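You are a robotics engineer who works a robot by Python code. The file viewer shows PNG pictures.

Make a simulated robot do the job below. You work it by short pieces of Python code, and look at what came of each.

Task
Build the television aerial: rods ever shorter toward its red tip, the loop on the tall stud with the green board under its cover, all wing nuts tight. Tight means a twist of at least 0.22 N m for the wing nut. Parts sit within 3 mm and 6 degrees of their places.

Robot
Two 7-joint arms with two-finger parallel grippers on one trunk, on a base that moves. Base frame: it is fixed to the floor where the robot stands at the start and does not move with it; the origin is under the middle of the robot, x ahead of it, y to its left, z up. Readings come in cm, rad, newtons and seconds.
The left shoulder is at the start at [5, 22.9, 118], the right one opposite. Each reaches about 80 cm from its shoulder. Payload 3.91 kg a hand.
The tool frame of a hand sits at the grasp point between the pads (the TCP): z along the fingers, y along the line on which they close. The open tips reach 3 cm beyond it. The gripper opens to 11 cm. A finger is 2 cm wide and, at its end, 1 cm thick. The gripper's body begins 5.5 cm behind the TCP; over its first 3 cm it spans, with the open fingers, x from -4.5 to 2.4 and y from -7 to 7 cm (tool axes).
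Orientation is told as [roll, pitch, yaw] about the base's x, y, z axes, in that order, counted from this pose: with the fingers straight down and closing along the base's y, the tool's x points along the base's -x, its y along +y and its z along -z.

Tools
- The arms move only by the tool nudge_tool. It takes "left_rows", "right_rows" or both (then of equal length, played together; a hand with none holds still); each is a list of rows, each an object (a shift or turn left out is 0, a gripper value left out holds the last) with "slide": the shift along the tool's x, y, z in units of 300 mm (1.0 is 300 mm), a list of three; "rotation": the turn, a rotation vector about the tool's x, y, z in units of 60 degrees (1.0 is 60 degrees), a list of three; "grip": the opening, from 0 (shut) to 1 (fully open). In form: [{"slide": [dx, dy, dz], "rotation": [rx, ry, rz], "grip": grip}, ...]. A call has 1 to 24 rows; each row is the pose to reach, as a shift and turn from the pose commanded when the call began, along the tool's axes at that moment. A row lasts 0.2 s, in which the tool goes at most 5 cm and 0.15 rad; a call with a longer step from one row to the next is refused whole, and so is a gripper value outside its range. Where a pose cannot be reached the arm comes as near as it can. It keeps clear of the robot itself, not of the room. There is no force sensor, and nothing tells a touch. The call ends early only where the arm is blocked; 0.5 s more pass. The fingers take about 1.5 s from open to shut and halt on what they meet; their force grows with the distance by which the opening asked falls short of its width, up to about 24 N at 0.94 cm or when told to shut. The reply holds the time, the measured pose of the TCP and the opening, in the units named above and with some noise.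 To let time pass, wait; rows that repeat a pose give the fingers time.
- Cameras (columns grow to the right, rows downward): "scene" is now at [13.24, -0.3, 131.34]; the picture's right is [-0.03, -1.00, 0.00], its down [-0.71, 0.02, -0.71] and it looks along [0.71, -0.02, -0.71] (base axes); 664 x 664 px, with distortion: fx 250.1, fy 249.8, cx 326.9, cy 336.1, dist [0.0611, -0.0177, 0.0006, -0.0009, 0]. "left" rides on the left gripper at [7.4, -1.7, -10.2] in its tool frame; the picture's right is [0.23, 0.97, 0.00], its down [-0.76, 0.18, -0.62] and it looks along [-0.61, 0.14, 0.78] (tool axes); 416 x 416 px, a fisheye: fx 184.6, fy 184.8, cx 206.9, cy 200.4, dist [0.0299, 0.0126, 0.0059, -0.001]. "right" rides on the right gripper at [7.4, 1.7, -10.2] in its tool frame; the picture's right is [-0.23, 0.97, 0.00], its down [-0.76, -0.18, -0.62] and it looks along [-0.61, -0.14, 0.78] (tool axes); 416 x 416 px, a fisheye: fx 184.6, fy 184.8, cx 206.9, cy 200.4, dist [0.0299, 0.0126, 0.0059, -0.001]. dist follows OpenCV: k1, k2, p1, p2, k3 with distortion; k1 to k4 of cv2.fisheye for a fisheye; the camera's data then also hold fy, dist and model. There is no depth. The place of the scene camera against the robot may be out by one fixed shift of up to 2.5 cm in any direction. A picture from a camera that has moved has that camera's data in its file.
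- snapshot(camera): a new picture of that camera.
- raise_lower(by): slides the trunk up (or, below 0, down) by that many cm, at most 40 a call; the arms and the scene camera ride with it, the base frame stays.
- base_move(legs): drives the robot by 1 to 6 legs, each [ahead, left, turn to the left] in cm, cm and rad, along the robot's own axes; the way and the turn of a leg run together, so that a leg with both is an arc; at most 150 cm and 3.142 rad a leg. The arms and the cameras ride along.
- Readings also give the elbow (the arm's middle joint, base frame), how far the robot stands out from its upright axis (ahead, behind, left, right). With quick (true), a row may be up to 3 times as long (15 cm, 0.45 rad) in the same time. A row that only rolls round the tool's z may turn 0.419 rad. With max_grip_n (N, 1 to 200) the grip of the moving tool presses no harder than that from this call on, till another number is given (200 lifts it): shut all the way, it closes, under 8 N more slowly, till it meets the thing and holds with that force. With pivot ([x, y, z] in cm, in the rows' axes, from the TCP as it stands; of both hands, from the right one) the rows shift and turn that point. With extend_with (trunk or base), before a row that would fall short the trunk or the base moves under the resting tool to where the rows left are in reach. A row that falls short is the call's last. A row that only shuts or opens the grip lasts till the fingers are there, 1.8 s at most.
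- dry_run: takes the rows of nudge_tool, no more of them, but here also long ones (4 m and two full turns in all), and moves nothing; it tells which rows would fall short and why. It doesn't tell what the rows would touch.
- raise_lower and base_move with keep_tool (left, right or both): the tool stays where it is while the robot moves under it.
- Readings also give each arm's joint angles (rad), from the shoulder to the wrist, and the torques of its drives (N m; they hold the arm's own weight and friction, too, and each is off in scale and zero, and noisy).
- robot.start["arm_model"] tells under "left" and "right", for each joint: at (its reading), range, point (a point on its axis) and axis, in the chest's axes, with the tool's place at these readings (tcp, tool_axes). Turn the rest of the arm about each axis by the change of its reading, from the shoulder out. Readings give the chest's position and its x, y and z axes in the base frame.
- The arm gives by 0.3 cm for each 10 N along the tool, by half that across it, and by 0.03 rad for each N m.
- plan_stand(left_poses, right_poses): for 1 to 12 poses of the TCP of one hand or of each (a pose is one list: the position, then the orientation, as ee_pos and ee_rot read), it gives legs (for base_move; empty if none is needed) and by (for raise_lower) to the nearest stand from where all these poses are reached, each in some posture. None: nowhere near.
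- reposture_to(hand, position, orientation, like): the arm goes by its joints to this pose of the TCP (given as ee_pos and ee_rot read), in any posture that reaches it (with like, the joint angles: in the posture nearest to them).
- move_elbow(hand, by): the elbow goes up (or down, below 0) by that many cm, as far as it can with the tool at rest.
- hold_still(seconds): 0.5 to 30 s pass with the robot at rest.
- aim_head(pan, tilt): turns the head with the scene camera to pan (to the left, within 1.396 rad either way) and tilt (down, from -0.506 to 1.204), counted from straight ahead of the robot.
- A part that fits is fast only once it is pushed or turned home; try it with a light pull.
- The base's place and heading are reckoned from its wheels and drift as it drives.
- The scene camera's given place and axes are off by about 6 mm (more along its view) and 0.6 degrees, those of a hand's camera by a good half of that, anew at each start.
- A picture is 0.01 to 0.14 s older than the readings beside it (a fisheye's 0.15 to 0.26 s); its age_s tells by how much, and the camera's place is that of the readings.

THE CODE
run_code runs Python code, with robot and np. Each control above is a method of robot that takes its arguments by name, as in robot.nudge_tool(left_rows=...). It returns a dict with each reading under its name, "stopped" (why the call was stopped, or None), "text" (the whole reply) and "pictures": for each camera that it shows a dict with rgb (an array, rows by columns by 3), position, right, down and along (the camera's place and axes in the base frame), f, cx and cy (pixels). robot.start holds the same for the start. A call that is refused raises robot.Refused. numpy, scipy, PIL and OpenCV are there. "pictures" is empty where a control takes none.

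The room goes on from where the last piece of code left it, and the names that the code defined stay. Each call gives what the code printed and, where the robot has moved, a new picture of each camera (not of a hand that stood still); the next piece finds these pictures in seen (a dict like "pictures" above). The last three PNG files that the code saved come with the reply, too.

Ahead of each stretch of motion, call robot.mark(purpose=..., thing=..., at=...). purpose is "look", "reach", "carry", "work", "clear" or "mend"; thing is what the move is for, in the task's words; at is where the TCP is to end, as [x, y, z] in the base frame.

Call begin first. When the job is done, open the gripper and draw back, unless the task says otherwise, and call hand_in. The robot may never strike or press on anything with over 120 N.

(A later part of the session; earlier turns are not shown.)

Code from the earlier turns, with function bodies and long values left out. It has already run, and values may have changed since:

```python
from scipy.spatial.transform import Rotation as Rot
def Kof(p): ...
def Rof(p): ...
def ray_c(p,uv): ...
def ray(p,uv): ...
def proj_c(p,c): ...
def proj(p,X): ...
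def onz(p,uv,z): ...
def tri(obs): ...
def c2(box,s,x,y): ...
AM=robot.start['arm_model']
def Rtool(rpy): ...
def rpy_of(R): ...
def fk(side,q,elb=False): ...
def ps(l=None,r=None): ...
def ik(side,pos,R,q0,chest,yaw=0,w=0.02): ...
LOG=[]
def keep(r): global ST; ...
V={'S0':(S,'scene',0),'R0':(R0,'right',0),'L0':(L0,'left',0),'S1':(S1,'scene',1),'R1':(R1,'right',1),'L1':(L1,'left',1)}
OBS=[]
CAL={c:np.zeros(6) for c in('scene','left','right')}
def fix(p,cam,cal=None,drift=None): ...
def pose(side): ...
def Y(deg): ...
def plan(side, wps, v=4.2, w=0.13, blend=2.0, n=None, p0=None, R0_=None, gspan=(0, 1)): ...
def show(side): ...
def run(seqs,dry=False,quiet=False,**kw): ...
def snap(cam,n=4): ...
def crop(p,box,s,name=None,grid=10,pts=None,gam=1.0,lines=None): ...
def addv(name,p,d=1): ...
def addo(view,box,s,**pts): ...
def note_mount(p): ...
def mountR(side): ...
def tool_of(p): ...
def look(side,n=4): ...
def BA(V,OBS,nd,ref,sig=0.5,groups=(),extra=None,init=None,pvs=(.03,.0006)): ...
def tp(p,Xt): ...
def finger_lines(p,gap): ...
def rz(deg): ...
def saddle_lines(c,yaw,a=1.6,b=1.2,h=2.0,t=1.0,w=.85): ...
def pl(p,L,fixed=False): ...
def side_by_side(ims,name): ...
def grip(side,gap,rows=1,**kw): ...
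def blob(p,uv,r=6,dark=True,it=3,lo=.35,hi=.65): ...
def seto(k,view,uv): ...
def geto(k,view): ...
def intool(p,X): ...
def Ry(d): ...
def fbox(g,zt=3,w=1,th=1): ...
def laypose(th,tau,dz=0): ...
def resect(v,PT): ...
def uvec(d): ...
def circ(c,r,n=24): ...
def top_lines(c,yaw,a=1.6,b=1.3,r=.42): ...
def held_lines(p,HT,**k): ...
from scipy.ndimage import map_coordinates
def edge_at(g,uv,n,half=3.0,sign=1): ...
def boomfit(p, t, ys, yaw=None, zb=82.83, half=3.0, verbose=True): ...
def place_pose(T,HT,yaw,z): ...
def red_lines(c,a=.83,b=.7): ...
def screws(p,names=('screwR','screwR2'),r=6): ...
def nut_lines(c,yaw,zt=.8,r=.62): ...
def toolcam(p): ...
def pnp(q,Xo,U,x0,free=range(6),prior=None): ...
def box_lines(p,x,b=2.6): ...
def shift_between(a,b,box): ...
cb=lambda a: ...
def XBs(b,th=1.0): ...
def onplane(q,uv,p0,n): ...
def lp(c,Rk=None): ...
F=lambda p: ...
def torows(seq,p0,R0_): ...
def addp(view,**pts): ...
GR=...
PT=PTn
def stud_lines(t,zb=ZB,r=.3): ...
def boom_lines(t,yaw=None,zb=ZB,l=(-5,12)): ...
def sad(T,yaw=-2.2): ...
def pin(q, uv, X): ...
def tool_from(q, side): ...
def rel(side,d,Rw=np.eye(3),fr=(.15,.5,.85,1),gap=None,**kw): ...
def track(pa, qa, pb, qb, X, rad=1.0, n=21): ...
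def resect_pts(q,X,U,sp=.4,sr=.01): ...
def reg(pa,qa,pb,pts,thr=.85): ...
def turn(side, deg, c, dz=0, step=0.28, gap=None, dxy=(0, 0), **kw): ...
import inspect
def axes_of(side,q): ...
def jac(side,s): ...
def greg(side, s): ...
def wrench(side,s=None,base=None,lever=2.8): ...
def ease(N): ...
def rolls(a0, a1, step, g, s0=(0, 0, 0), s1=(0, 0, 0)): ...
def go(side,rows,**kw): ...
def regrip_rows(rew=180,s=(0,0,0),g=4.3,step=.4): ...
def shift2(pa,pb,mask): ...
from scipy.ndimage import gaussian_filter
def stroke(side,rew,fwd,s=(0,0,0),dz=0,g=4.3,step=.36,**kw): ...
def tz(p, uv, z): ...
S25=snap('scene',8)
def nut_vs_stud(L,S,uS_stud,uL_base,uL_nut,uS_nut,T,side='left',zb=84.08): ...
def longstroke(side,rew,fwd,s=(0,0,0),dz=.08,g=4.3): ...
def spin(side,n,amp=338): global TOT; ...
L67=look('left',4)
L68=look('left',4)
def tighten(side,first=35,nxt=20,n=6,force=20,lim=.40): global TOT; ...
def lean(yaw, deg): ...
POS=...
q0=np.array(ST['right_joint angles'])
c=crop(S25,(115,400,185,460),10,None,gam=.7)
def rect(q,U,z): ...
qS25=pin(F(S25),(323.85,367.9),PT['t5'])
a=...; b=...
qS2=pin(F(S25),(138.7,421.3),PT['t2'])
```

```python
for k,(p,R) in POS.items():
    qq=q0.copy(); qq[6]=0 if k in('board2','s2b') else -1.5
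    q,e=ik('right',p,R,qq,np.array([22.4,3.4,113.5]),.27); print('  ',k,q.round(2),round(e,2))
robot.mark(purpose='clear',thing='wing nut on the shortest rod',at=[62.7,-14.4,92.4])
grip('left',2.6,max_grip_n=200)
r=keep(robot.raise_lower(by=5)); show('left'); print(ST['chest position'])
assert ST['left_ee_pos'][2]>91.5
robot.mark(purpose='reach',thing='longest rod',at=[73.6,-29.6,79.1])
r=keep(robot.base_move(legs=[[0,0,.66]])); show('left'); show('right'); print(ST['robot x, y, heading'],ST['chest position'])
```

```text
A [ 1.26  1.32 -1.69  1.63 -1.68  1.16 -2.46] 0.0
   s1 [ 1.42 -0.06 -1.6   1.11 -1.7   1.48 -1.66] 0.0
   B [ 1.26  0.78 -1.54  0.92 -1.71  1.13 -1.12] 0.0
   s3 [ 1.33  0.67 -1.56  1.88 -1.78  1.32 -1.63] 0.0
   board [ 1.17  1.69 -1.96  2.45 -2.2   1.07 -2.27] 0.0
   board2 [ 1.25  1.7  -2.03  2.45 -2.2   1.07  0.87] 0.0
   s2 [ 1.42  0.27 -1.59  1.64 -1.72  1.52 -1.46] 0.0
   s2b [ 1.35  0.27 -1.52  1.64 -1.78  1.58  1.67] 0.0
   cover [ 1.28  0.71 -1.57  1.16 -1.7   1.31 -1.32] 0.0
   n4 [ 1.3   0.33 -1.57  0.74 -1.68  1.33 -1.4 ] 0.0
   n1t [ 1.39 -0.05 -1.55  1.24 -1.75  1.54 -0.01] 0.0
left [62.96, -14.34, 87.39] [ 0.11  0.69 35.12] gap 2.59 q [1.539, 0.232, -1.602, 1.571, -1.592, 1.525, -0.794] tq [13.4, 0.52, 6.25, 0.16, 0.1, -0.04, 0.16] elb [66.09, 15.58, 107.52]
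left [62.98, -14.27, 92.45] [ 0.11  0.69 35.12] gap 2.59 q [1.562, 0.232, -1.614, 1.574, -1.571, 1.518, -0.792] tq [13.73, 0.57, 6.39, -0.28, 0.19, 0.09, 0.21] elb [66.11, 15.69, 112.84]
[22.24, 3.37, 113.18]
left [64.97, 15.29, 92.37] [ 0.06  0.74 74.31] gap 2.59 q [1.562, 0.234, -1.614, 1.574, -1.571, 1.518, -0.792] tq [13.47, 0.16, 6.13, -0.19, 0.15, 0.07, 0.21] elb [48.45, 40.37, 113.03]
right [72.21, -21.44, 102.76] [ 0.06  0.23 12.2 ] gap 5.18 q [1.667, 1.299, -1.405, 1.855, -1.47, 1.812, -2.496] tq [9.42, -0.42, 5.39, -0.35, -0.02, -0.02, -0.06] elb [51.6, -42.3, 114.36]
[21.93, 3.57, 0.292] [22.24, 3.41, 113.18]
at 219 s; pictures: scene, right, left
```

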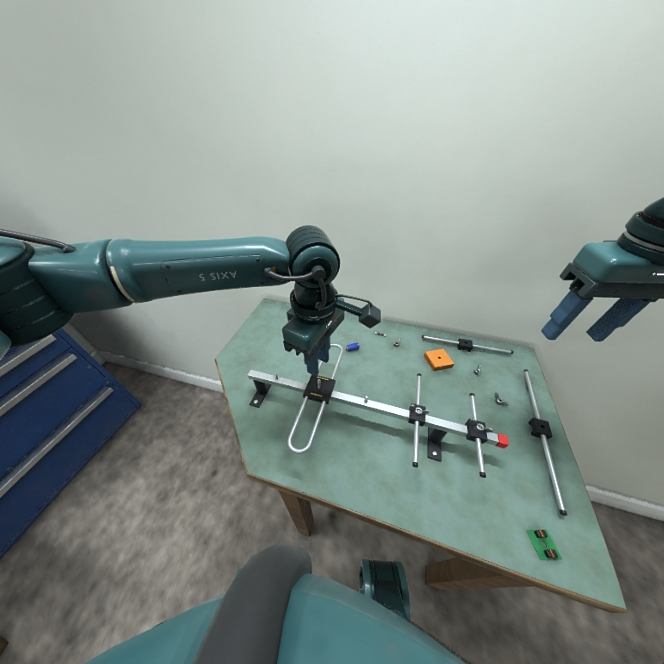

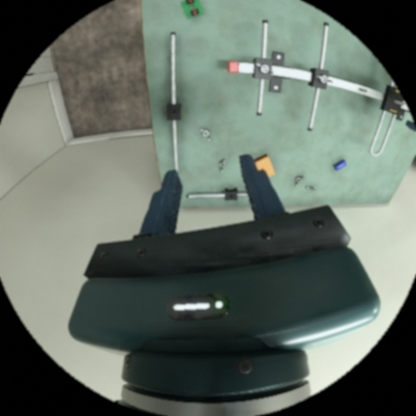

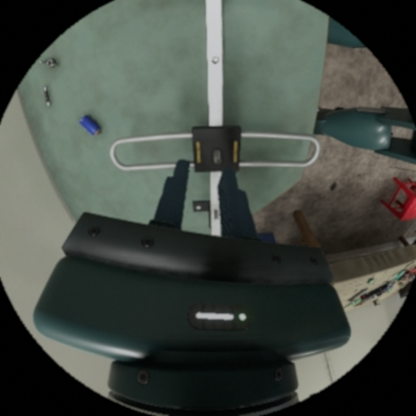

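```python
L70=look('left',6); R10=look('right',6); S28=snap('scene',8)
crop(L70,(180,115,255,185),13,'a.png',gam=.7)
qS=F(S28); print([onz(qS,u,0).round(1) for u in ((140,405),(0,555),(100,340))])
names=['t1','t2','t3','t4','t5','screwL','screwR','screwR2','Ah','Bh','board','cover','n4','n5','n6','red']
P_=np.array([PT[n] for n in names])
crop(S28,(230,320,600,580),4,'b.png',gam=.9,pts=proj(qS,P_),grid=20)
crop(R10,(150,0,416,215),5,'c.png',gam=1,pts=proj(F(R10),P_),grid=20)
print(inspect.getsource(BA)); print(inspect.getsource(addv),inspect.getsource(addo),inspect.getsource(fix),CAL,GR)
```

```text
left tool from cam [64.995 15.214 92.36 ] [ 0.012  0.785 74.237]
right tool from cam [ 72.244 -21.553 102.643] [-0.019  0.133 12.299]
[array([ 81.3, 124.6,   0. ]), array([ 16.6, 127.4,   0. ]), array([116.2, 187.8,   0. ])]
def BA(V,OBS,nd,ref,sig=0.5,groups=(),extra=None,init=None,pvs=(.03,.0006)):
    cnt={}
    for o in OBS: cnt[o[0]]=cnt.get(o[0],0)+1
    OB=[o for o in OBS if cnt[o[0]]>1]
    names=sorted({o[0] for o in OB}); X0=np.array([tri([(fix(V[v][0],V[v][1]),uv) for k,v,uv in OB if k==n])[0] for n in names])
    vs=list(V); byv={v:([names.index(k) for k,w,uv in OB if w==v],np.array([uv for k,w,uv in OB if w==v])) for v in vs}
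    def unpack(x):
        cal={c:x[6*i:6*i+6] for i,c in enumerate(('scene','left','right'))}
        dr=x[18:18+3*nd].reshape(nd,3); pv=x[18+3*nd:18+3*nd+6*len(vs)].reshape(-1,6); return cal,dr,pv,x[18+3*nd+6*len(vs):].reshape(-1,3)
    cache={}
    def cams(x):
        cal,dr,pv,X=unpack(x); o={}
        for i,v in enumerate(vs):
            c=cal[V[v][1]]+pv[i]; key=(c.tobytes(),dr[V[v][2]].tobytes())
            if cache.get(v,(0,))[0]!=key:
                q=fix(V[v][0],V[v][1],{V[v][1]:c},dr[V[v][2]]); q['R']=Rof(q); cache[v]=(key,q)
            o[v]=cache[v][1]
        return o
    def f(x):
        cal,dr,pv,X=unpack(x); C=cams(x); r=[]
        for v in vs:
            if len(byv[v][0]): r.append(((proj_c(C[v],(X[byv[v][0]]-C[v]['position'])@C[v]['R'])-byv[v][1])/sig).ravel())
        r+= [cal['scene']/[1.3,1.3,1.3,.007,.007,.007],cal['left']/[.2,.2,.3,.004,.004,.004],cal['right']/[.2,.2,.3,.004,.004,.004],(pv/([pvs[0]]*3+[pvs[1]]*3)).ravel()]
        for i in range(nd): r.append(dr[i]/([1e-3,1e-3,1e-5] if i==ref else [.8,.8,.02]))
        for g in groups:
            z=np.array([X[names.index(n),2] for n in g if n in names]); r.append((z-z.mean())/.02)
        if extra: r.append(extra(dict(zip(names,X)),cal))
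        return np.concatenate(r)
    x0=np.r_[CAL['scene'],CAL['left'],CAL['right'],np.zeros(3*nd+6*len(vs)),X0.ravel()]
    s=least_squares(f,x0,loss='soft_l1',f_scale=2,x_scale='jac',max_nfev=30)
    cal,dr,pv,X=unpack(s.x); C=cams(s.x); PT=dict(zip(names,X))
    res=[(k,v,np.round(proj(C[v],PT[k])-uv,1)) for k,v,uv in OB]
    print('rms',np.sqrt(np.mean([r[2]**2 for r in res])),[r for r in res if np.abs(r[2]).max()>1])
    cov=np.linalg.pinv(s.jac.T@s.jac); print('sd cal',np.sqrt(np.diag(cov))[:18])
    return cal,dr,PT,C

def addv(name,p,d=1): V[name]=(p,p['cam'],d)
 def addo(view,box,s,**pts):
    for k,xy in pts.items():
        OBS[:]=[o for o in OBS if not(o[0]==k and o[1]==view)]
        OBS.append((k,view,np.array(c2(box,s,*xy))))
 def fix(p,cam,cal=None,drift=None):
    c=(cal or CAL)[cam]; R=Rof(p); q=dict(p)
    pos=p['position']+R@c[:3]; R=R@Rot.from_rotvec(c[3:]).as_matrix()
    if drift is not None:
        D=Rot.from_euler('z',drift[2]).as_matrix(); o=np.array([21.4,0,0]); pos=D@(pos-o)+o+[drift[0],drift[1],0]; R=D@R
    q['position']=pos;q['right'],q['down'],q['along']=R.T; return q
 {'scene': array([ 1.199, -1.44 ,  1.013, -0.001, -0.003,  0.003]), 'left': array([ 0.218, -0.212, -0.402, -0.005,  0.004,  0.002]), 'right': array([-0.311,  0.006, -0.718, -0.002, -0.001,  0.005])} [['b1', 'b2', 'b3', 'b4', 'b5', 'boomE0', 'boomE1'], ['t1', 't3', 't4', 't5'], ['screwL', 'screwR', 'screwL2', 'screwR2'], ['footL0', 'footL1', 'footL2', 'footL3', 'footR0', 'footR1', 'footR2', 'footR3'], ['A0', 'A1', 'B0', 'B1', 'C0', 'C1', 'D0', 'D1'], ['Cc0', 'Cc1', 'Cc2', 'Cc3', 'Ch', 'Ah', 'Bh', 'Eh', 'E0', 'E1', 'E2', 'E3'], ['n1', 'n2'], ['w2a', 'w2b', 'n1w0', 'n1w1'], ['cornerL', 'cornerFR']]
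at 219 s; pictures: a.png, b.png, c.png
```

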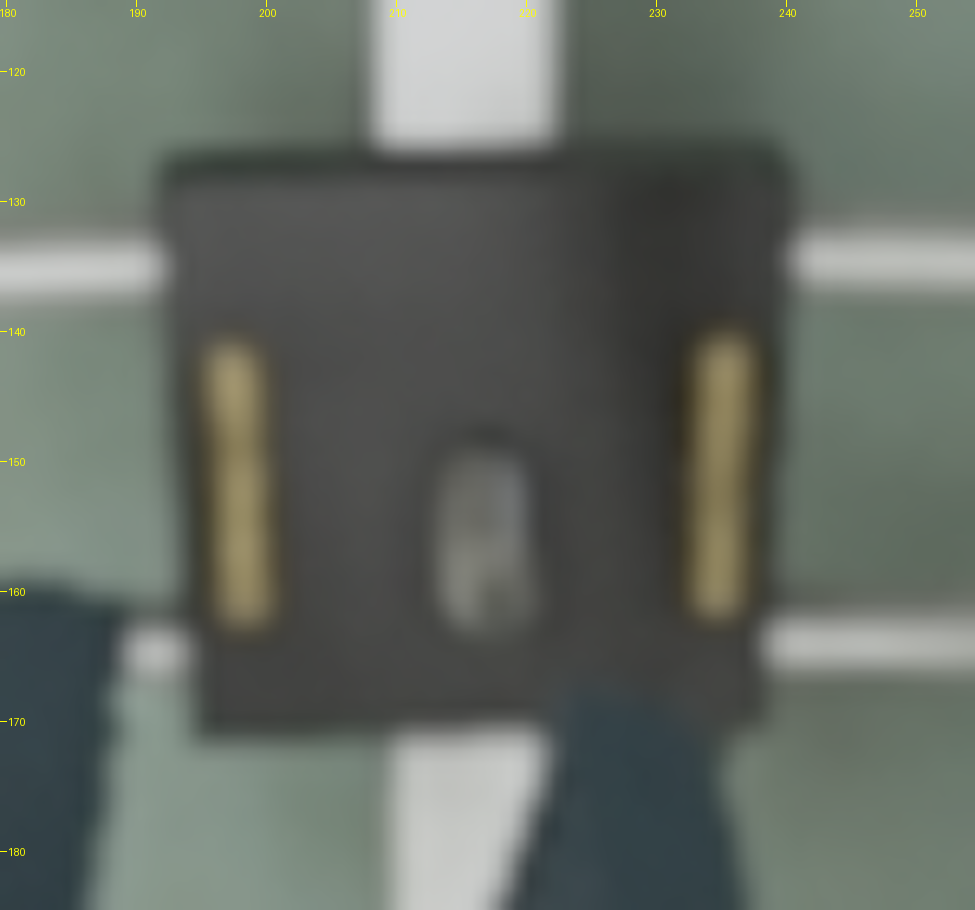

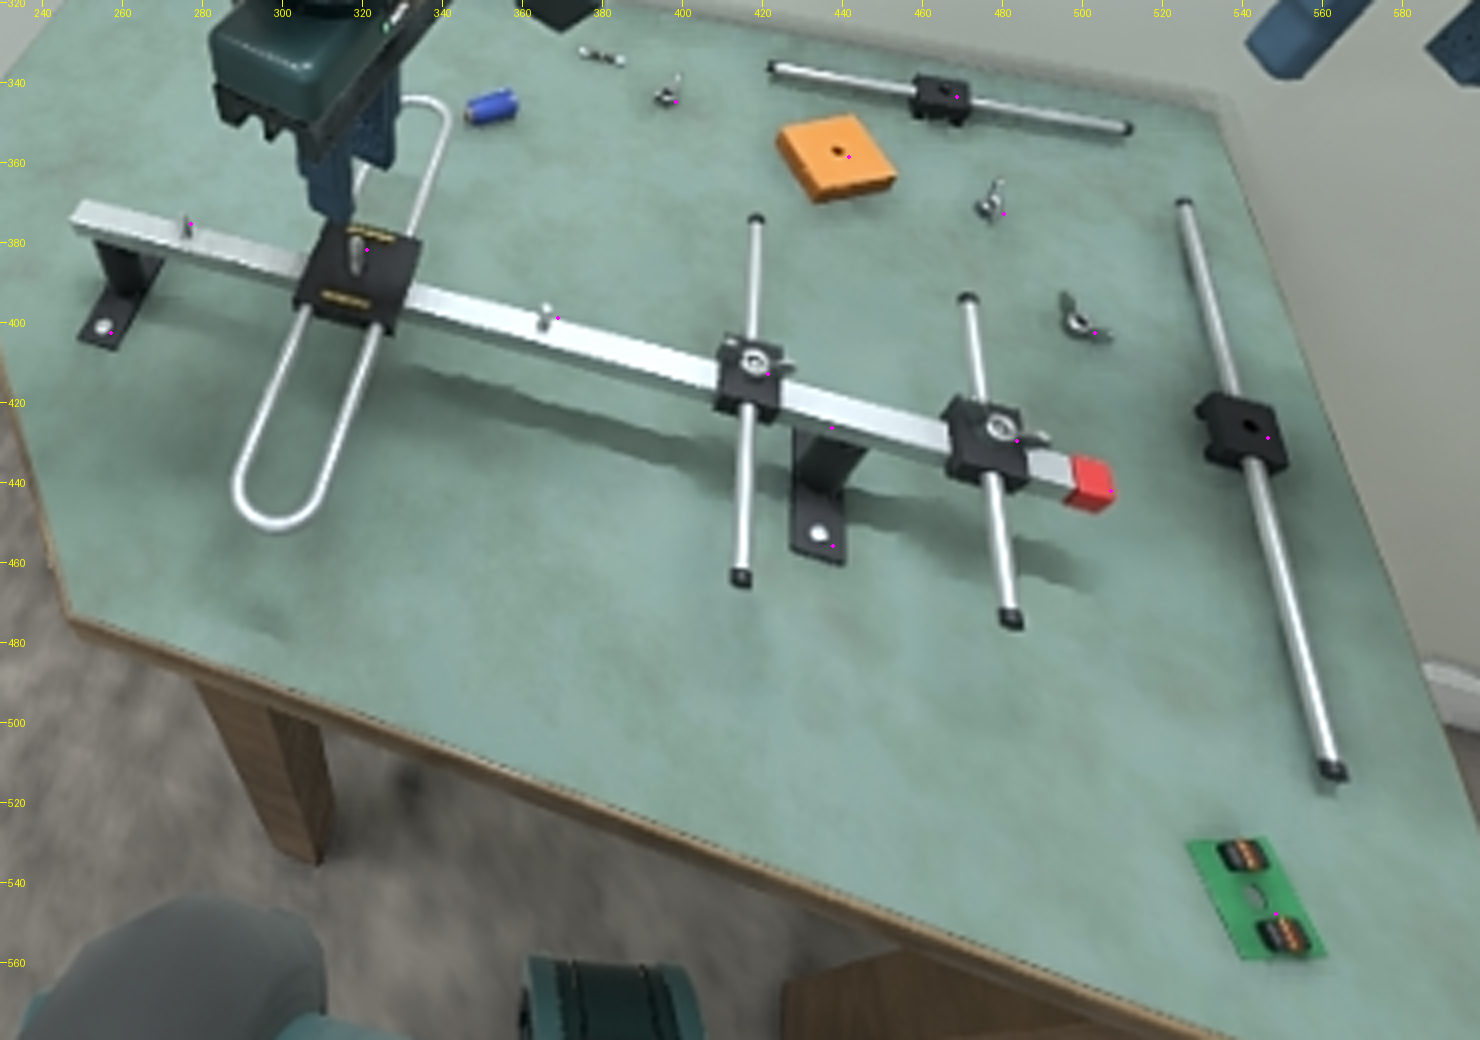

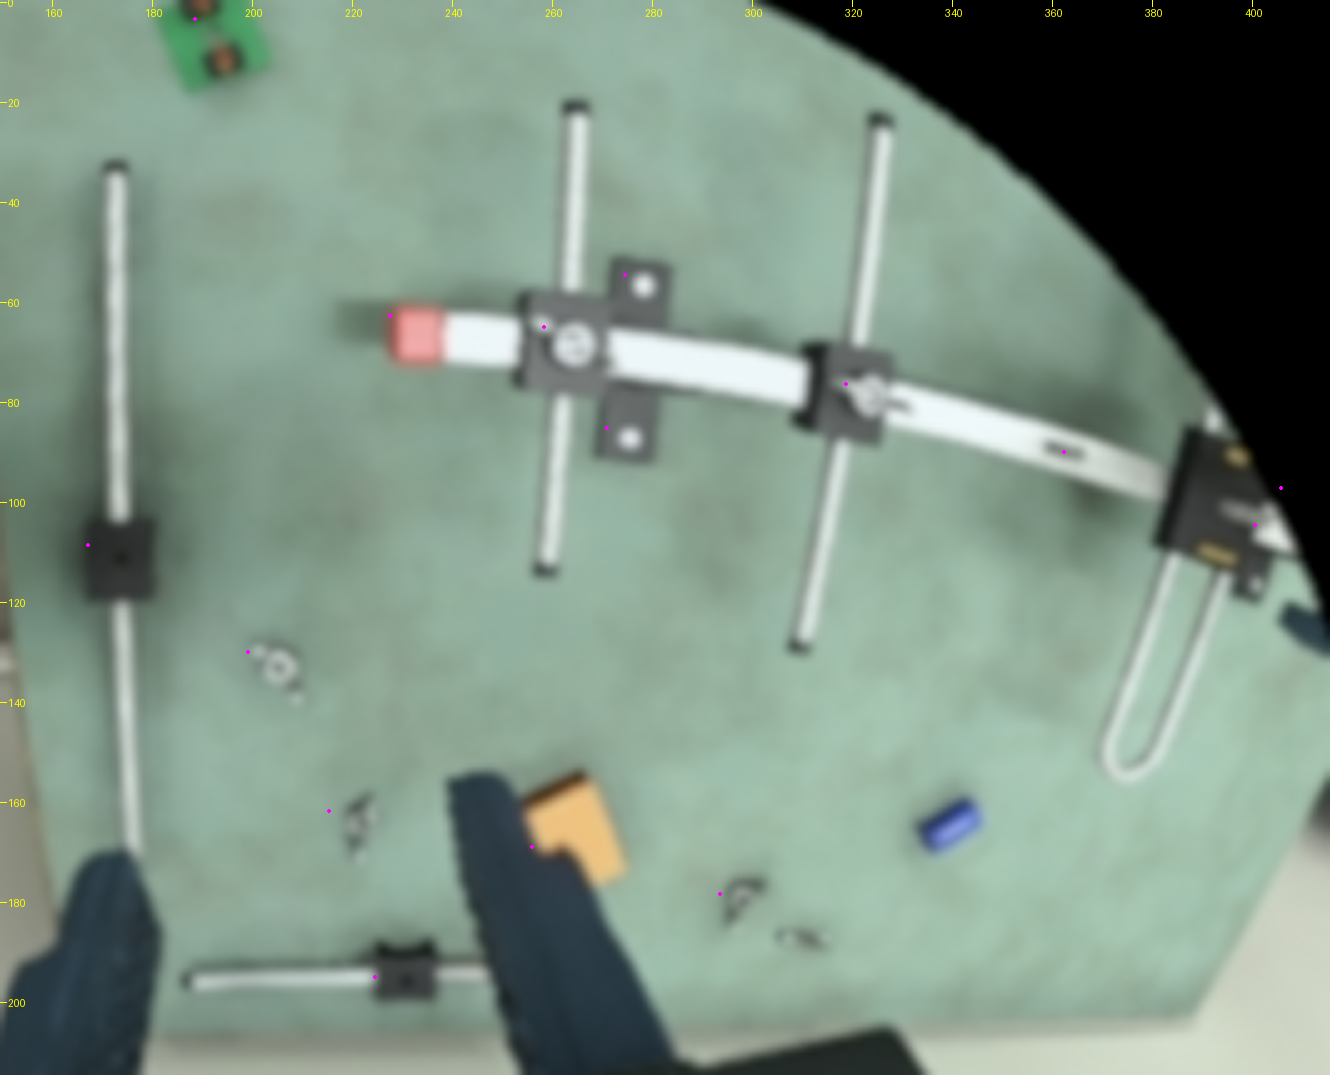

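```python
q=F(L70)
rect(q,[(191.8,128.8),(240.8,127.8),(238.5,170.5),(194.3,171.6)],84.05)
for z in (84.05,84.3):
    rect(q,[(197.3,140.8),(235.4,140.1),(234.5,162.3),(198.3,162.9)],z)
print('V',{k:(v[1],v[2]) for k,v in V.items()})
addv('S28',S28,3); addv('R10',R10,3); addv('L70',L70,3)
addo('S28',(230,320),4,t1=(186,220),t2=(357,241),t3=(547,309),screwL=(103,327),screwR=(819,534),Ah=(1251,426),Bh=(945,89),cover=(838,151),board=(1256,896),A0=(1333,770),A1=(1184,203),B0=(772,67),B1=(1128,129),n4=(665,96),n5=(1077,320),n6=(990,204),boomE0=(69,220),boomE1=(82,199),footL0=(78,341),footL1=(116,350),footR0=(791,549),footR1=(845,564))
addo('R10',(150,0),5,screwR=(644,285),screwR2=(630,438),Ah=(121,558),A0=(116,166),Bh=(407,981),B1=(187,982),n5=(279,666),n4=(742,893),footR1=(613,257),footR0=(673,263),footR2=(656,464),footR3=(595,460),coil1=(223,61))
u3=blob(L70,(215.5,60),4); print(u3,proj(q,PT['t3']),proj(q,PT['t1']),proj(q,PT['t2']))
a=crop(L70,(195,40,235,80),12,None); b=crop(L70,(185,190,235,240),10,None); c=crop(L70,(30,45,70,115),8,None); side_by_side([a,b,c],'a.png')
```

```text
ctr [63.62 15.25 84.05] sides [5.07 5.12 5.16 5.11] dirs [179.2  89.4  -0.9 -91.6]
ctr [63.63 15.39 84.05] sides [4.05 2.67 4.1  2.65] dirs [179.   89.5  -1.3 -91.6]
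ctr [63.64 15.28 84.3 ] sides [4.   2.63 4.05 2.61] dirs [179.   89.5  -1.3 -91.6]
V {'S0': ('scene', 0), 'R0': ('right', 0), 'L0': ('left', 0), 'S1': ('scene', 1), 'R1': ('right', 1), 'L1': ('left', 1), 'S2': ('scene', 1), 'L2': ('left', 1), 'R2': ('right', 1), 'L3': ('left', 1), 'L4': ('left', 1), 'L9': ('left', 1), 'S7': ('scene', 1), 'L7': ('left', 1), 'L6': ('left', 1), 'R3': ('right', 1), 'L12': ('left', 1), 'L13': ('left', 1), 'L15': ('left', 1), 'L16': ('left', 2), 'L17': ('left', 2), 'L19': ('left', 2), 'L20': ('left', 2), 'L22': ('left', 2), 'L25': ('left', 2), 'L26': ('left', 2), 'L27': ('left', 2), 'L28': ('left', 2), 'L29': ('left', 2), 'L31': ('left', 2), 'L33': ('left', 2), 'L35': ('left', 2), 'L40': ('left', 2), 'L41': ('left', 2), 'L43': ('left', 2)}
[214.163  61.597] [216.945  50.799] [215.111 214.503] [216.933 152.55 ]
at 219 s; pictures: a.png
```

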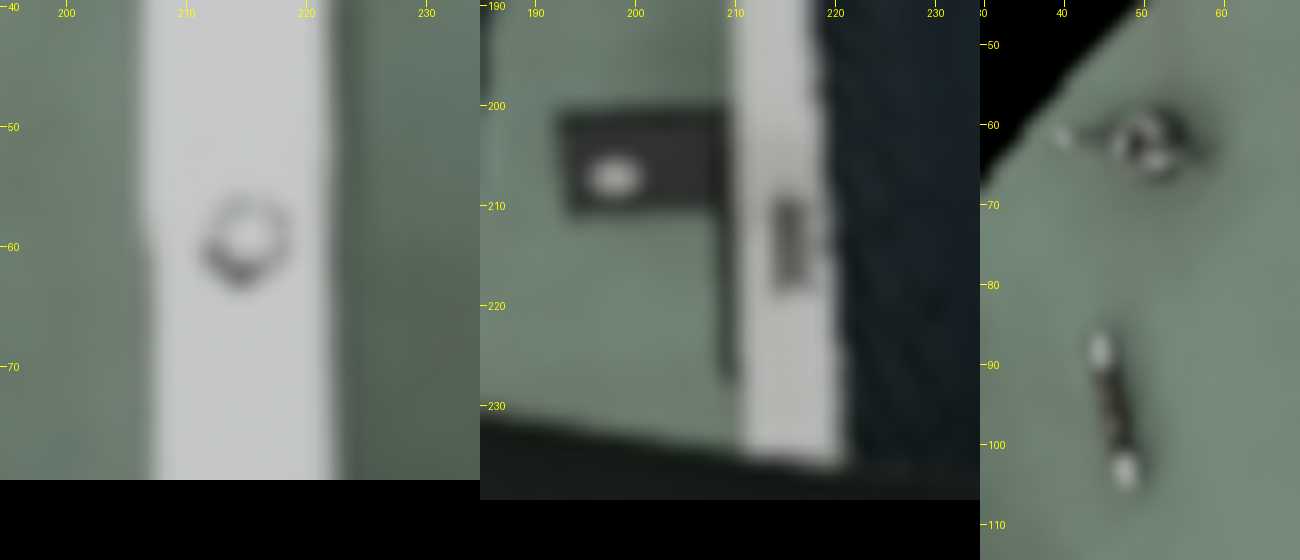

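```python
OBS+= [('t3','L70',np.array([215.2,59.1])),('screwL2','L70',np.array([197.8,207.2])),('t2','L70',np.array([217.1,160.3])),('n4','L70',np.array([49,62.3]))]
import time; t0=time.time()
cal,dr,PT3,CC3=BA(V,OBS,4,3,groups=GR,pvs=(.09,.002)); print(time.time()-t0)
print(cal,dr)
for n in ['t1','t2','t3','t4','t5','b1','b5','Ah','A0','A1','Bh','B0','B1','board','cover','n4','n5','n6','screwR']: print(n,PT3[n].round(2),(PT3[n]-PT[n]).round(2))
```

```text
rms 0.27622854903541616 [('t5', 'L1', array([-1.2,  0.3])), ('b3', 'L43', array([ 0. , -1.1]))]
sd cal [0.117 0.146 0.126 0.002 0.002 0.002 0.046 0.085 0.104 0.002 0.001 0.001 0.107 0.119 0.137 0.002 0.002 0.002]
26.55122423171997
{'scene': array([ 1.218, -1.455,  1.012, -0.002, -0.004,  0.002]), 'left': array([ 0.207, -0.224, -0.393, -0.005,  0.004,  0.002]), 'right': array([-0.324,  0.029, -0.768, -0.002, -0.003,  0.006])} [[ 0.65   0.378  0.014]
 [ 0.274  0.184  0.015]
 [ 0.228  0.267  0.017]
 [-0.    -0.    -0.   ]]
t1 [63.88 24.82 84.68] [-0.1   0.79 -0.01]
t2 [63.73 15.35 86.27] [0.04 0.81 0.02]
t3 [63.53  5.92 84.68] [ 0.19  0.8  -0.01]
t4 [63.3  -3.57 84.68] [ 0.34  0.8  -0.01]
t5 [ 63.1  -13.55  84.68] [ 0.48  0.8  -0.01]
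b1 [63.9  24.84 82.96] [-0.09  0.8  -0.  ]
b5 [ 63.08 -13.54  82.97] [ 0.48  0.8  -0.  ]
Ah [ 70.97 -28.38  77.79] [0.68 0.93 0.01]
A0 [ 56.24 -27.43  77.23] [ 0.67  0.69 -0.01]
A1 [ 85.84 -29.38  77.24] [ 0.71  1.14 -0.01]
Bh [ 91.45 -16.7   77.79] [0.5  1.24 0.01]
B0 [91.3  -5.95 77.24] [ 0.37  1.2  -0.01]
B1 [ 91.46 -27.61  77.24] [ 0.68  1.26 -0.  ]
board [ 51.31 -23.94  76.11] [ 0.6   0.62 -0.02]
cover [84.37 -9.94 77.54] [ 0.44  1.1  -0.03]
n4 [87.3   0.66 76.53] [ 0.31  1.14 -0.01]
n5 [ 75.97 -22.45  76.43] [0.63 1.02 0.  ]
n6 [ 83.37 -19.03  76.29] [ 0.58  1.11 -0.  ]
screwR [60.23 -8.48 76.47] [ 0.41  0.76 -0.  ]
at 219 s; pictures: none, as the robot has not moved
```

```python
PT_old=PT; CAL_old=CAL; PT=PT3; CAL=cal; CC=CC3; BY=-1.16
robot.mark(purpose='reach',thing='longest rod',at=[74.3,-28.6,79.1])
gA=np.array([74.26,-28.6,79.1])
sr=plan('right',[(gA+[0,0,9],Y(-3.8),3.0),(gA+[0,0,3.9],Y(-3.8),2.8)],v=2.6,blend=2)
sl=plan('left',[([62,20,96],Y(74),2.6),([44,44,101],Y(70),2.6)],v=4.2,blend=3)
print(len(sr),len(sl))
r=run({'left':sl,'right':sr},dry=True)
if 'every row' in r['text']:
    r=run({'left':sl+[sl[-1]],'right':sr})
    R11=look('right',6)
    ln=top_lines(PT['Ah'],-3.8,1.6,1.29,.4)+[[PT['A0'],PT['A1']]]
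    crop(R11,(140,60,290,220),6,'a.png',gam=.9,lines=pl(R11,ln))
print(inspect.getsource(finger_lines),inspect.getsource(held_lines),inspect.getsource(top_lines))
```

```text
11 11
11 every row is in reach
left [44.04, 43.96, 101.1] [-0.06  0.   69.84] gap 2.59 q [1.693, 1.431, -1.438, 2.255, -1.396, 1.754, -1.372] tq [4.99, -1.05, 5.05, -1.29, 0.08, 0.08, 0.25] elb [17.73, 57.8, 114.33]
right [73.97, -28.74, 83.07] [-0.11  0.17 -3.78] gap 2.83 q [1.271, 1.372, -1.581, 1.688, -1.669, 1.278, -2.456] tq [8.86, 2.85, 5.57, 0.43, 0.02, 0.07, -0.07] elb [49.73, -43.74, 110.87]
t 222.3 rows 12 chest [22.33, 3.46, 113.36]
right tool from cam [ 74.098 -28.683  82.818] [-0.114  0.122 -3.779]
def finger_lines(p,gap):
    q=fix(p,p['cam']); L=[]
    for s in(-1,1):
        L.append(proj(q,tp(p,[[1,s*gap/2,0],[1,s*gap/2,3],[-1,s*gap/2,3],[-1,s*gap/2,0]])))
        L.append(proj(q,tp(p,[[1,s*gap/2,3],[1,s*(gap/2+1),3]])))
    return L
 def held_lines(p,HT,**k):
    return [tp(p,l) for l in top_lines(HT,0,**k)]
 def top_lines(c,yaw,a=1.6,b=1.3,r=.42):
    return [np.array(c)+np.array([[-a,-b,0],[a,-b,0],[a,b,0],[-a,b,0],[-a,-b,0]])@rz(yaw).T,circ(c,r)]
at 222 s; pictures: scene, right, left, a.png
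```

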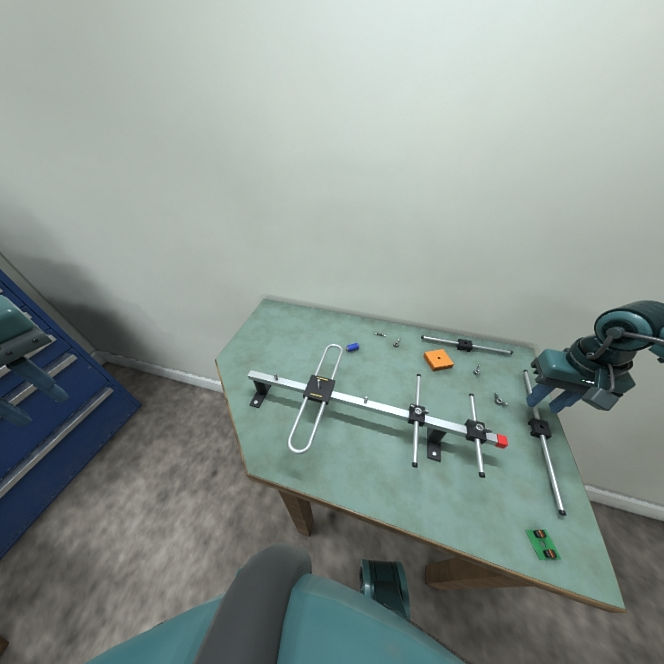

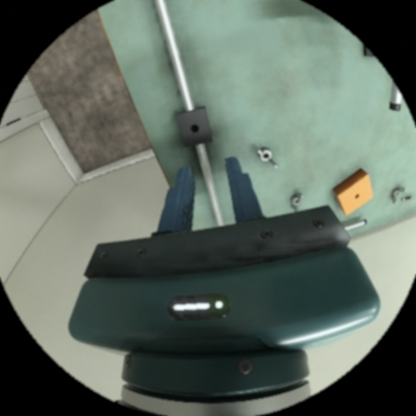

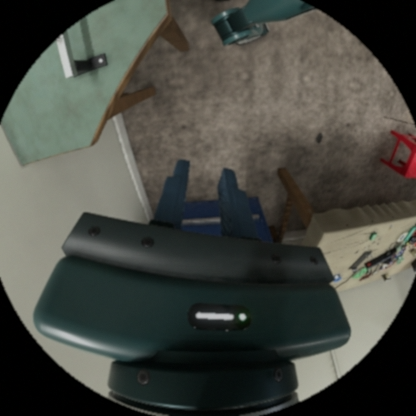

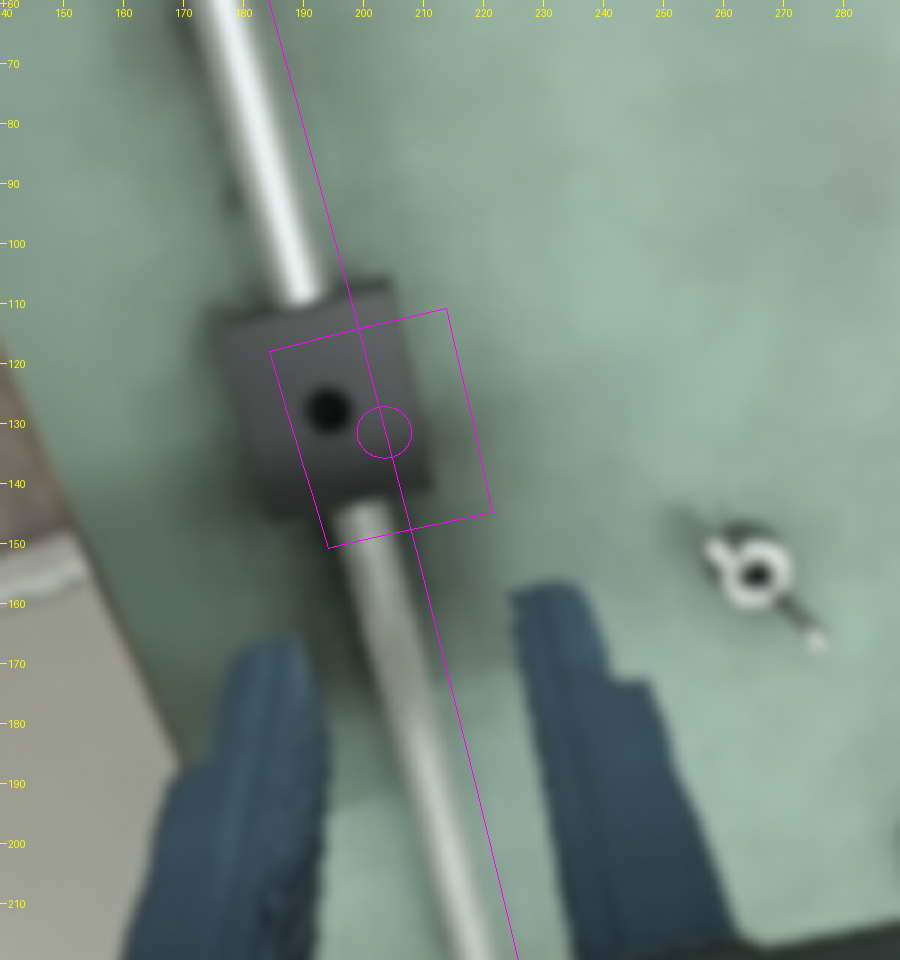

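```python
S29=snap('scene',8); print(ST['robot x, y, heading'],ST['chest axes'],LOG[-2]['robot x, y, heading'],LOG[-2]['chest axes'])
for S in (S28,S29): print(S['position'],S['right'],S['along'],S['sd'])
print(shift_between(S28,S29,(400,380,520,480)),shift_between(S28,S29,(235,360,300,420)))
names=['t1','t2','t3','t4','t5','screwL','screwR','screwR2','Ah','Bh','board','cover','n4','n5','n6','red']
P_=np.array([PT[n] for n in names])
crop(S29,(230,320,600,580),4,'b.png',gam=.9,pts=proj(F(S29),P_),grid=20)
crop(R11,(140,0,416,240),5,'a.png',gam=.9,pts=proj(F(R11),P_),grid=20,lines=finger_lines(R11,2.83))
```

```text
[21.93, 3.57, 0.292] [[0.9585, 0.285, 0.0], [-0.285, 0.9585, 0.0], [0.0, 0.0, 1.0]] [21.93, 3.57, 0.292] [[0.9585, 0.2851, -0.0002], [-0.2851, 0.9585, -0.0005], [0.0, 0.0005, 1.0]]
[ 35.1    6.93 126.5 ] [ 0.257 -0.966  0.001] [ 0.682  0.181 -0.708] [0. 0. 0.]
[ 35.1    6.88 126.66] [ 0.257 -0.967  0.   ] [ 0.683  0.181 -0.708] [0. 0. 0.]
(array([-0.565,  0.323], dtype=float32), 0.9643956199855308) (array([-0.166,  0.422], dtype=float32), 0.9249490501972497)
at 222 s; pictures: b.png, a.png
```

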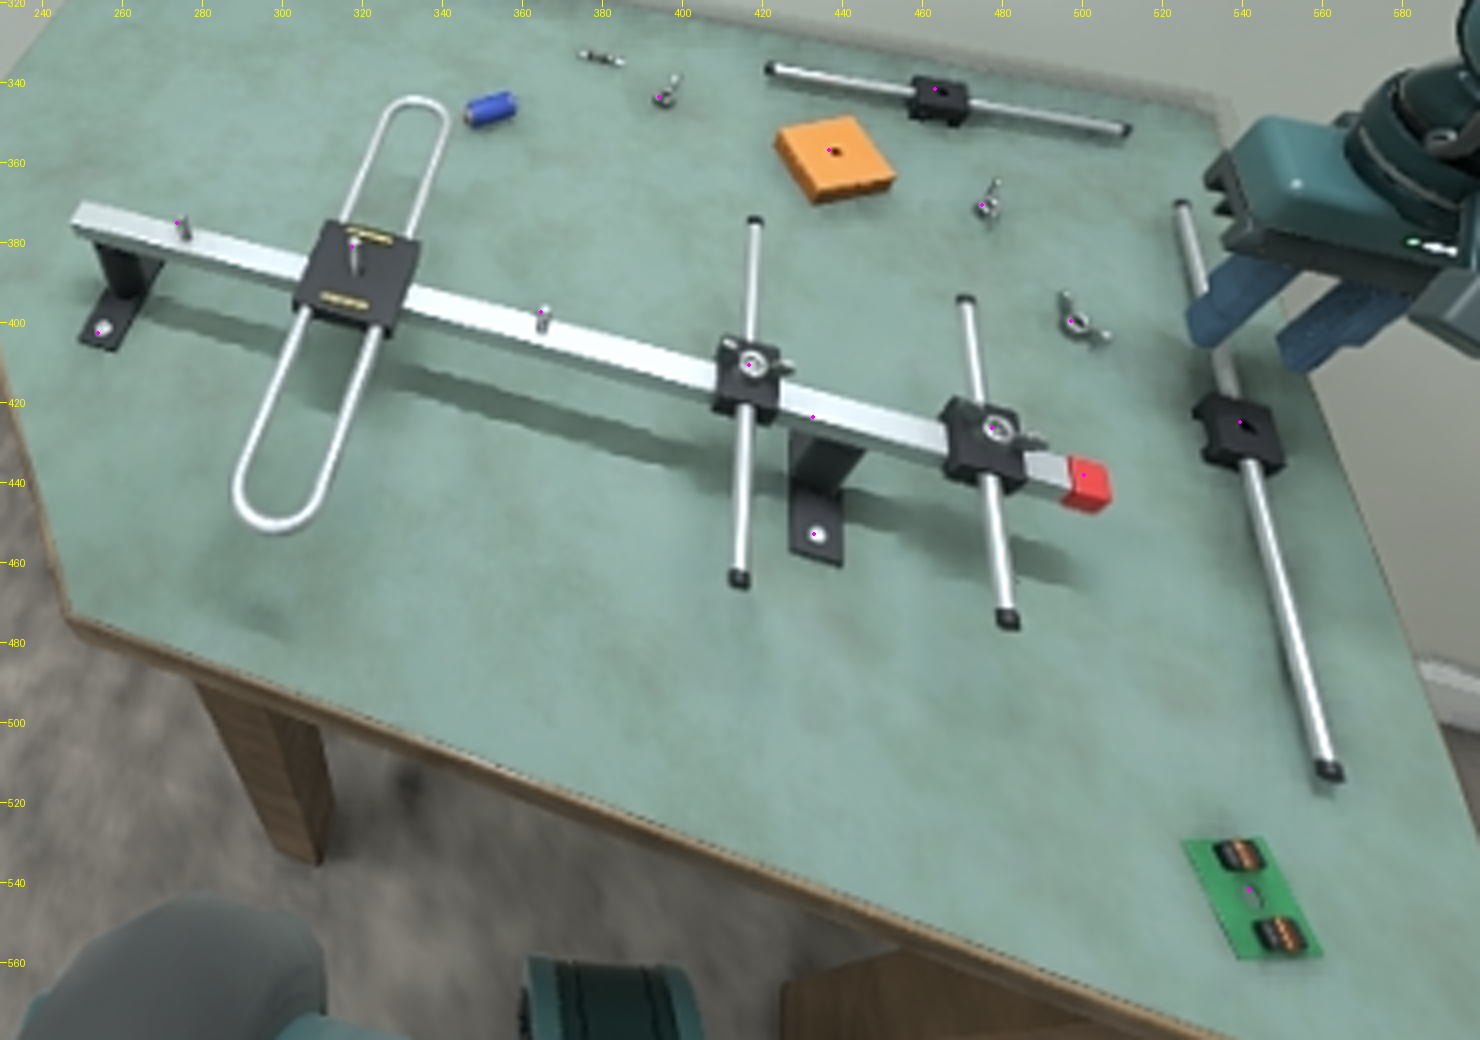

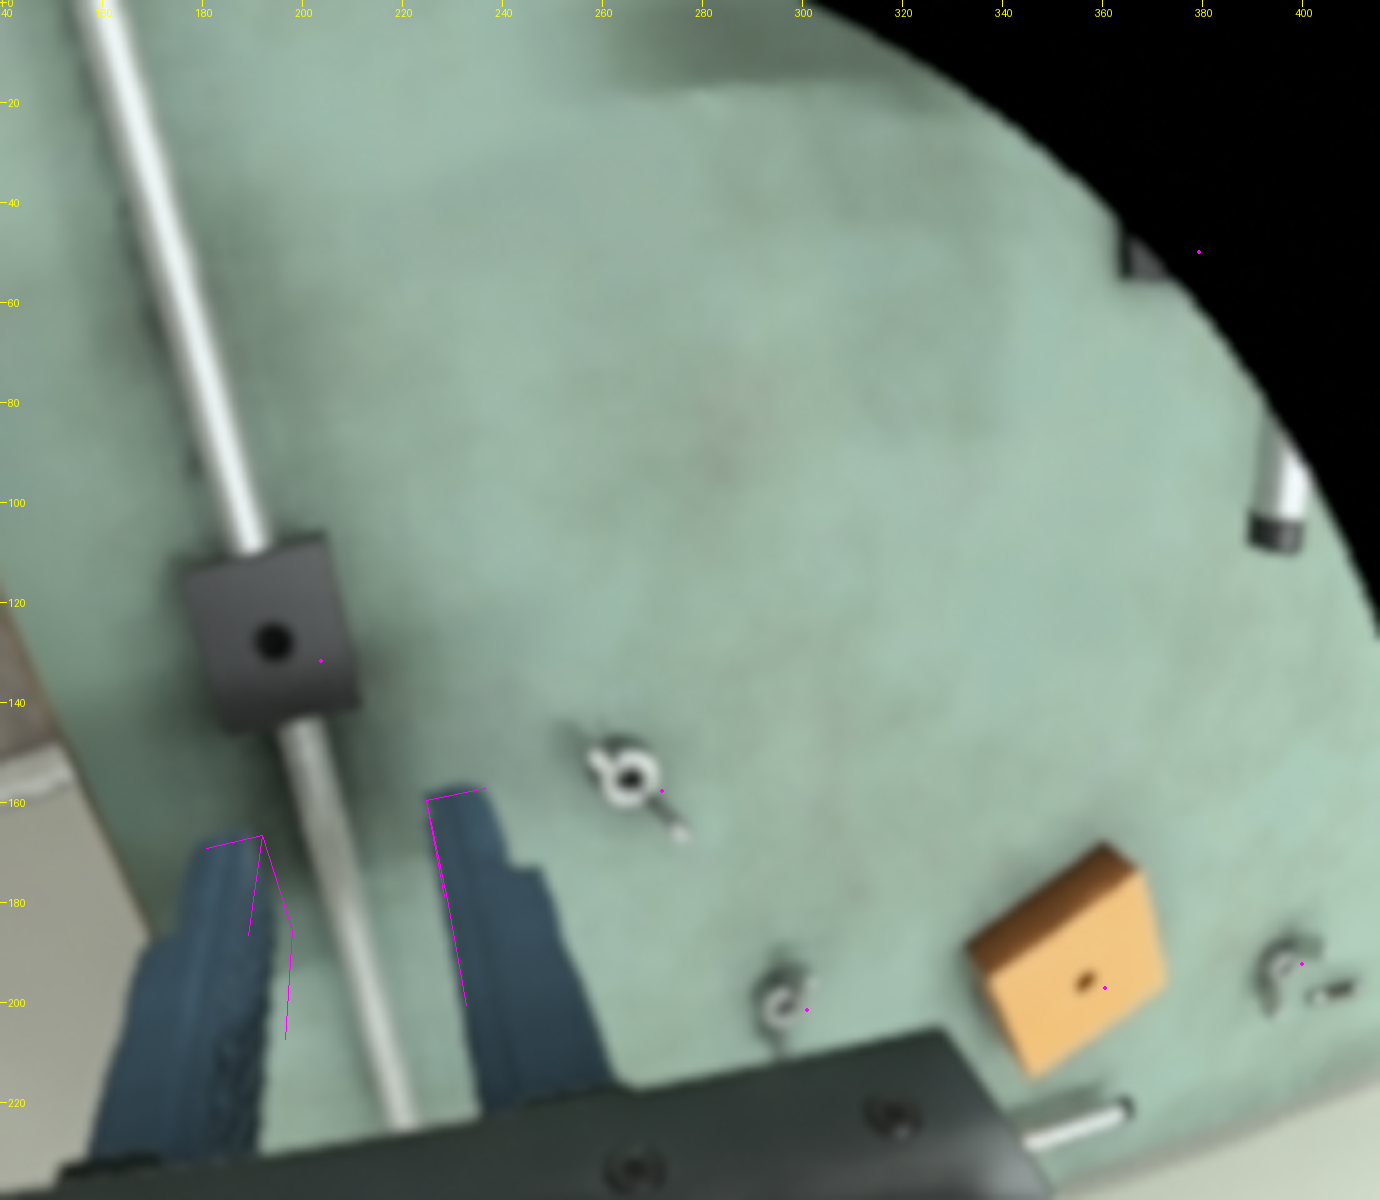

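```python
q=F(R11); hA=onz(q,blob(R11,(194.2,127.8),6),77.79)
def tubefit(p,X0,yaw,ss,z=77.25,half=.75):
    # centre line of a bright level tube: lateral offsets at distances ss along it
    q=F(p); g=p['rgb'].astype(float); col=g[...,1]-.5*(g[...,0]+g[...,2]); out=[]
    for s in ss:
        w=np.linspace(-half,half,61); X=np.r_[X0[:2],z]+uvec(yaw)*s+np.outer(w,uvec(yaw+90)); U=proj(q,X)
        c=map_coordinates(gaussian_filter(col/g.mean(2),.7),U.T[::-1],order=1); a=np.clip((np.median(np.r_[c[:6],c[-6:]])-c),0,None); a=np.clip(a/a.max(),0,.8); out.append((s,(a*w).sum()/a.sum()))
    out=np.array(out); k=np.polyfit(out[:,0],out[:,1],1); print(out.T.round(2),'yaw',yaw+np.degrees(k[0]),'off',k[1]); return yaw+np.degrees(k[0]),k[1]
print(hA,intool(R11,hA)); ya,off=tubefit(R11,hA,-3.8,[-10,-8,-6,-4,3.5,5,7,9,11])
addv('R10',R10,4); addv('L70',L70,4); addv('S28',S28,4); addv('S29',S29,3); addv('R11',R11,3)
addo('S29',(230,320),4,t1=(182,220),t2=(355,242),t3=(544,311),screwL=(104,328),screwR=(817,535),Ah=(1247,426),Bh=(942,90),cover=(835,151),board=(1253,896),A0=(1329,770),A1=(1181,204),B0=(770,68),B1=(1126,130),n4=(663,97),n5=(1077,322),n6=(987,205),boomE0=(70,222),boomE1=(82,201),footL0=(78,342),footL1=(116,351),footR0=(789,551),footR1=(843,566))
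addo('R11',(140,0),5,Ah=(274,642),n5=(630,778),n6=(784,1004),cover=(1086,982),n4=(1284,968),B0=(1126,1108),footR3=(1121,279))
cal,dr,PT3,CC3=BA(V,OBS,5,3,groups=GR,pvs=(.09,.002)); print(cal,dr)
for n in ['t1','t2','t3','t4','t5','b1','b5','Ah','A0','A1','Bh','B0','B1','board','cover','n4','n5','n6','screwR']: print(n,PT3[n].round(2),(PT3[n]-PT[n]).round(2))
```

```text
[ 70.406 -29.054  77.79 ] [ 3.648 -0.603  5.037]
code132:7: RuntimeWarning: invalid value encountered in divide
  c=map_coordinates(gaussian_filter(col/g.mean(2),.7),U.T[::-1],order=1); a=np.clip((np.median(np.r_[c[:6],c[-6:]])-c),0,None); a=np.clip(a/a.max(),0,.8); out.append((s,(a*w).sum()/a.sum()))
[[-10.    -8.    -6.    -4.     3.5    5.     7.     9.    11.  ]
 [  0.13   0.11   0.05   0.03  -0.04  -0.05  -0.09  -0.1   -0.13]] yaw -4.46950106187806 off -0.000929808028451252
rms 0.27501042515685503 [('t5', 'L1', array([-1.2,  0.3])), ('b3', 'L43', array([ 0. , -1.1]))]
sd cal [0.112 0.14  0.124 0.002 0.002 0.002 0.046 0.085 0.103 0.001 0.001 0.001 0.102 0.114 0.131 0.002 0.002 0.002]
{'scene': array([ 1.215, -1.436,  0.974, -0.002, -0.003,  0.002]), 'left': array([ 0.213, -0.227, -0.39 , -0.005,  0.004,  0.003]), 'right': array([-0.271,  0.053, -0.787, -0.002, -0.003,  0.007])} [[ 0.52   0.414  0.004]
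 [ 0.138  0.212  0.004]
 [ 0.089  0.304  0.006]
 [-0.    -0.    -0.   ]
 [-0.14   0.035 -0.011]]
t1 [64.01 24.41 84.67] [ 0.13 -0.42 -0.01]
t2 [63.75 14.94 86.27] [ 0.02 -0.41  0.01]
t3 [63.44  5.5  84.67] [-0.09 -0.41 -0.01]
t4 [63.11 -3.98 84.68] [-0.19 -0.42 -0.01]
t5 [ 62.8  -13.96  84.67] [-0.3  -0.41 -0.01]
b1 [64.03 24.42 82.95] [ 0.13 -0.42 -0.01]
b5 [ 62.78 -13.96  82.96] [-0.3  -0.41 -0.01]
Ah [ 70.49 -28.9   77.78] [-0.47 -0.52 -0.01]
A0 [ 55.78 -27.78  77.22] [-0.47 -0.34 -0.01]
A1 [ 85.36 -30.06  77.23] [-0.48 -0.67 -0.01]
Bh [ 91.12 -17.44  77.78] [-0.33 -0.74 -0.01]
B0 [91.06 -6.67 77.23] [-0.24 -0.73 -0.01]
B1 [ 91.   -28.35  77.23] [-0.46 -0.75 -0.01]
board [ 50.87 -24.23  76.12] [-0.44 -0.29  0.01]
cover [ 84.09 -10.59  77.54] [-0.28 -0.64  0.  ]
n4 [87.24 -0.03 76.47] [-0.06 -0.69 -0.06]
n5 [ 75.56 -22.99  76.46] [-0.4  -0.54  0.03]
n6 [ 82.98 -19.62  76.36] [-0.39 -0.59  0.07]
screwR [59.98 -8.86 76.46] [-0.25 -0.38 -0.01]
at 222 s; pictures: none, as the robot has not moved
```

```python
PT=PT3; CAL=cal; CC=CC3; BY=-1.81
q=F(R11); hA=onz(q,blob(R11,(194.2,127.8),6),77.78); gA=hA+3.3*uvec(-4.45); gA[2]=79.12; print(hA,gA)
t,R=pose('right')
seq=plan('right',[(gA+[0,0,2.0],Y(-4.45),2.8),(gA,Y(-4.45),2.8)],v=1.8,blend=.5)
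r=run({'right':seq+[seq[-1]]}); wrench('right')
R12=look('right',6); q=F(R12); u=blob(R12,proj(q,hA),6); h2=onz(q,u,77.78); print(u,h2,intool(R12,h2),tri([(F(R11),blob(R11,(194.2,127.8),6)),(q,u)]))
crop(R12,(150,90,270,220),7,'a.png',gam=.9,lines=finger_lines(R12,2.8)+pl(R12,top_lines(h2,-4.45,1.6,1.29,.4)))
```

```text
[ 70.426 -29.017  77.78 ] [ 73.716 -29.273  79.12 ]
right [73.88, -29.36, 79.39] [-0.06  0.06 -4.35] gap 2.83 q [1.201, 1.349, -1.609, 1.639, -1.686, 1.18, -2.463] tq [8.74, 3.55, 5.15, 0.38, 0.06, -0.04, -0.04] elb [49.93, -43.15, 110.29]
t 223.6 rows 6 chest [22.33, 3.45, 113.36]
right lateral F [ 0.  -0.3] twist 0.01 tq [ 8.74  3.55  5.15  0.38  0.06 -0.04 -0.04]
right tool from cam [ 73.845 -29.243  79.252] [-0.053 -0.    -4.407]
[199.93  142.785] [ 70.402 -28.969  77.78 ] [3.454 0.01  1.472] (array([ 70.488, -29.03 ,  77.536]), [[0.3, -0.1], [-0.3, 0.1]])
at 224 s; pictures: scene, right, a.png
```

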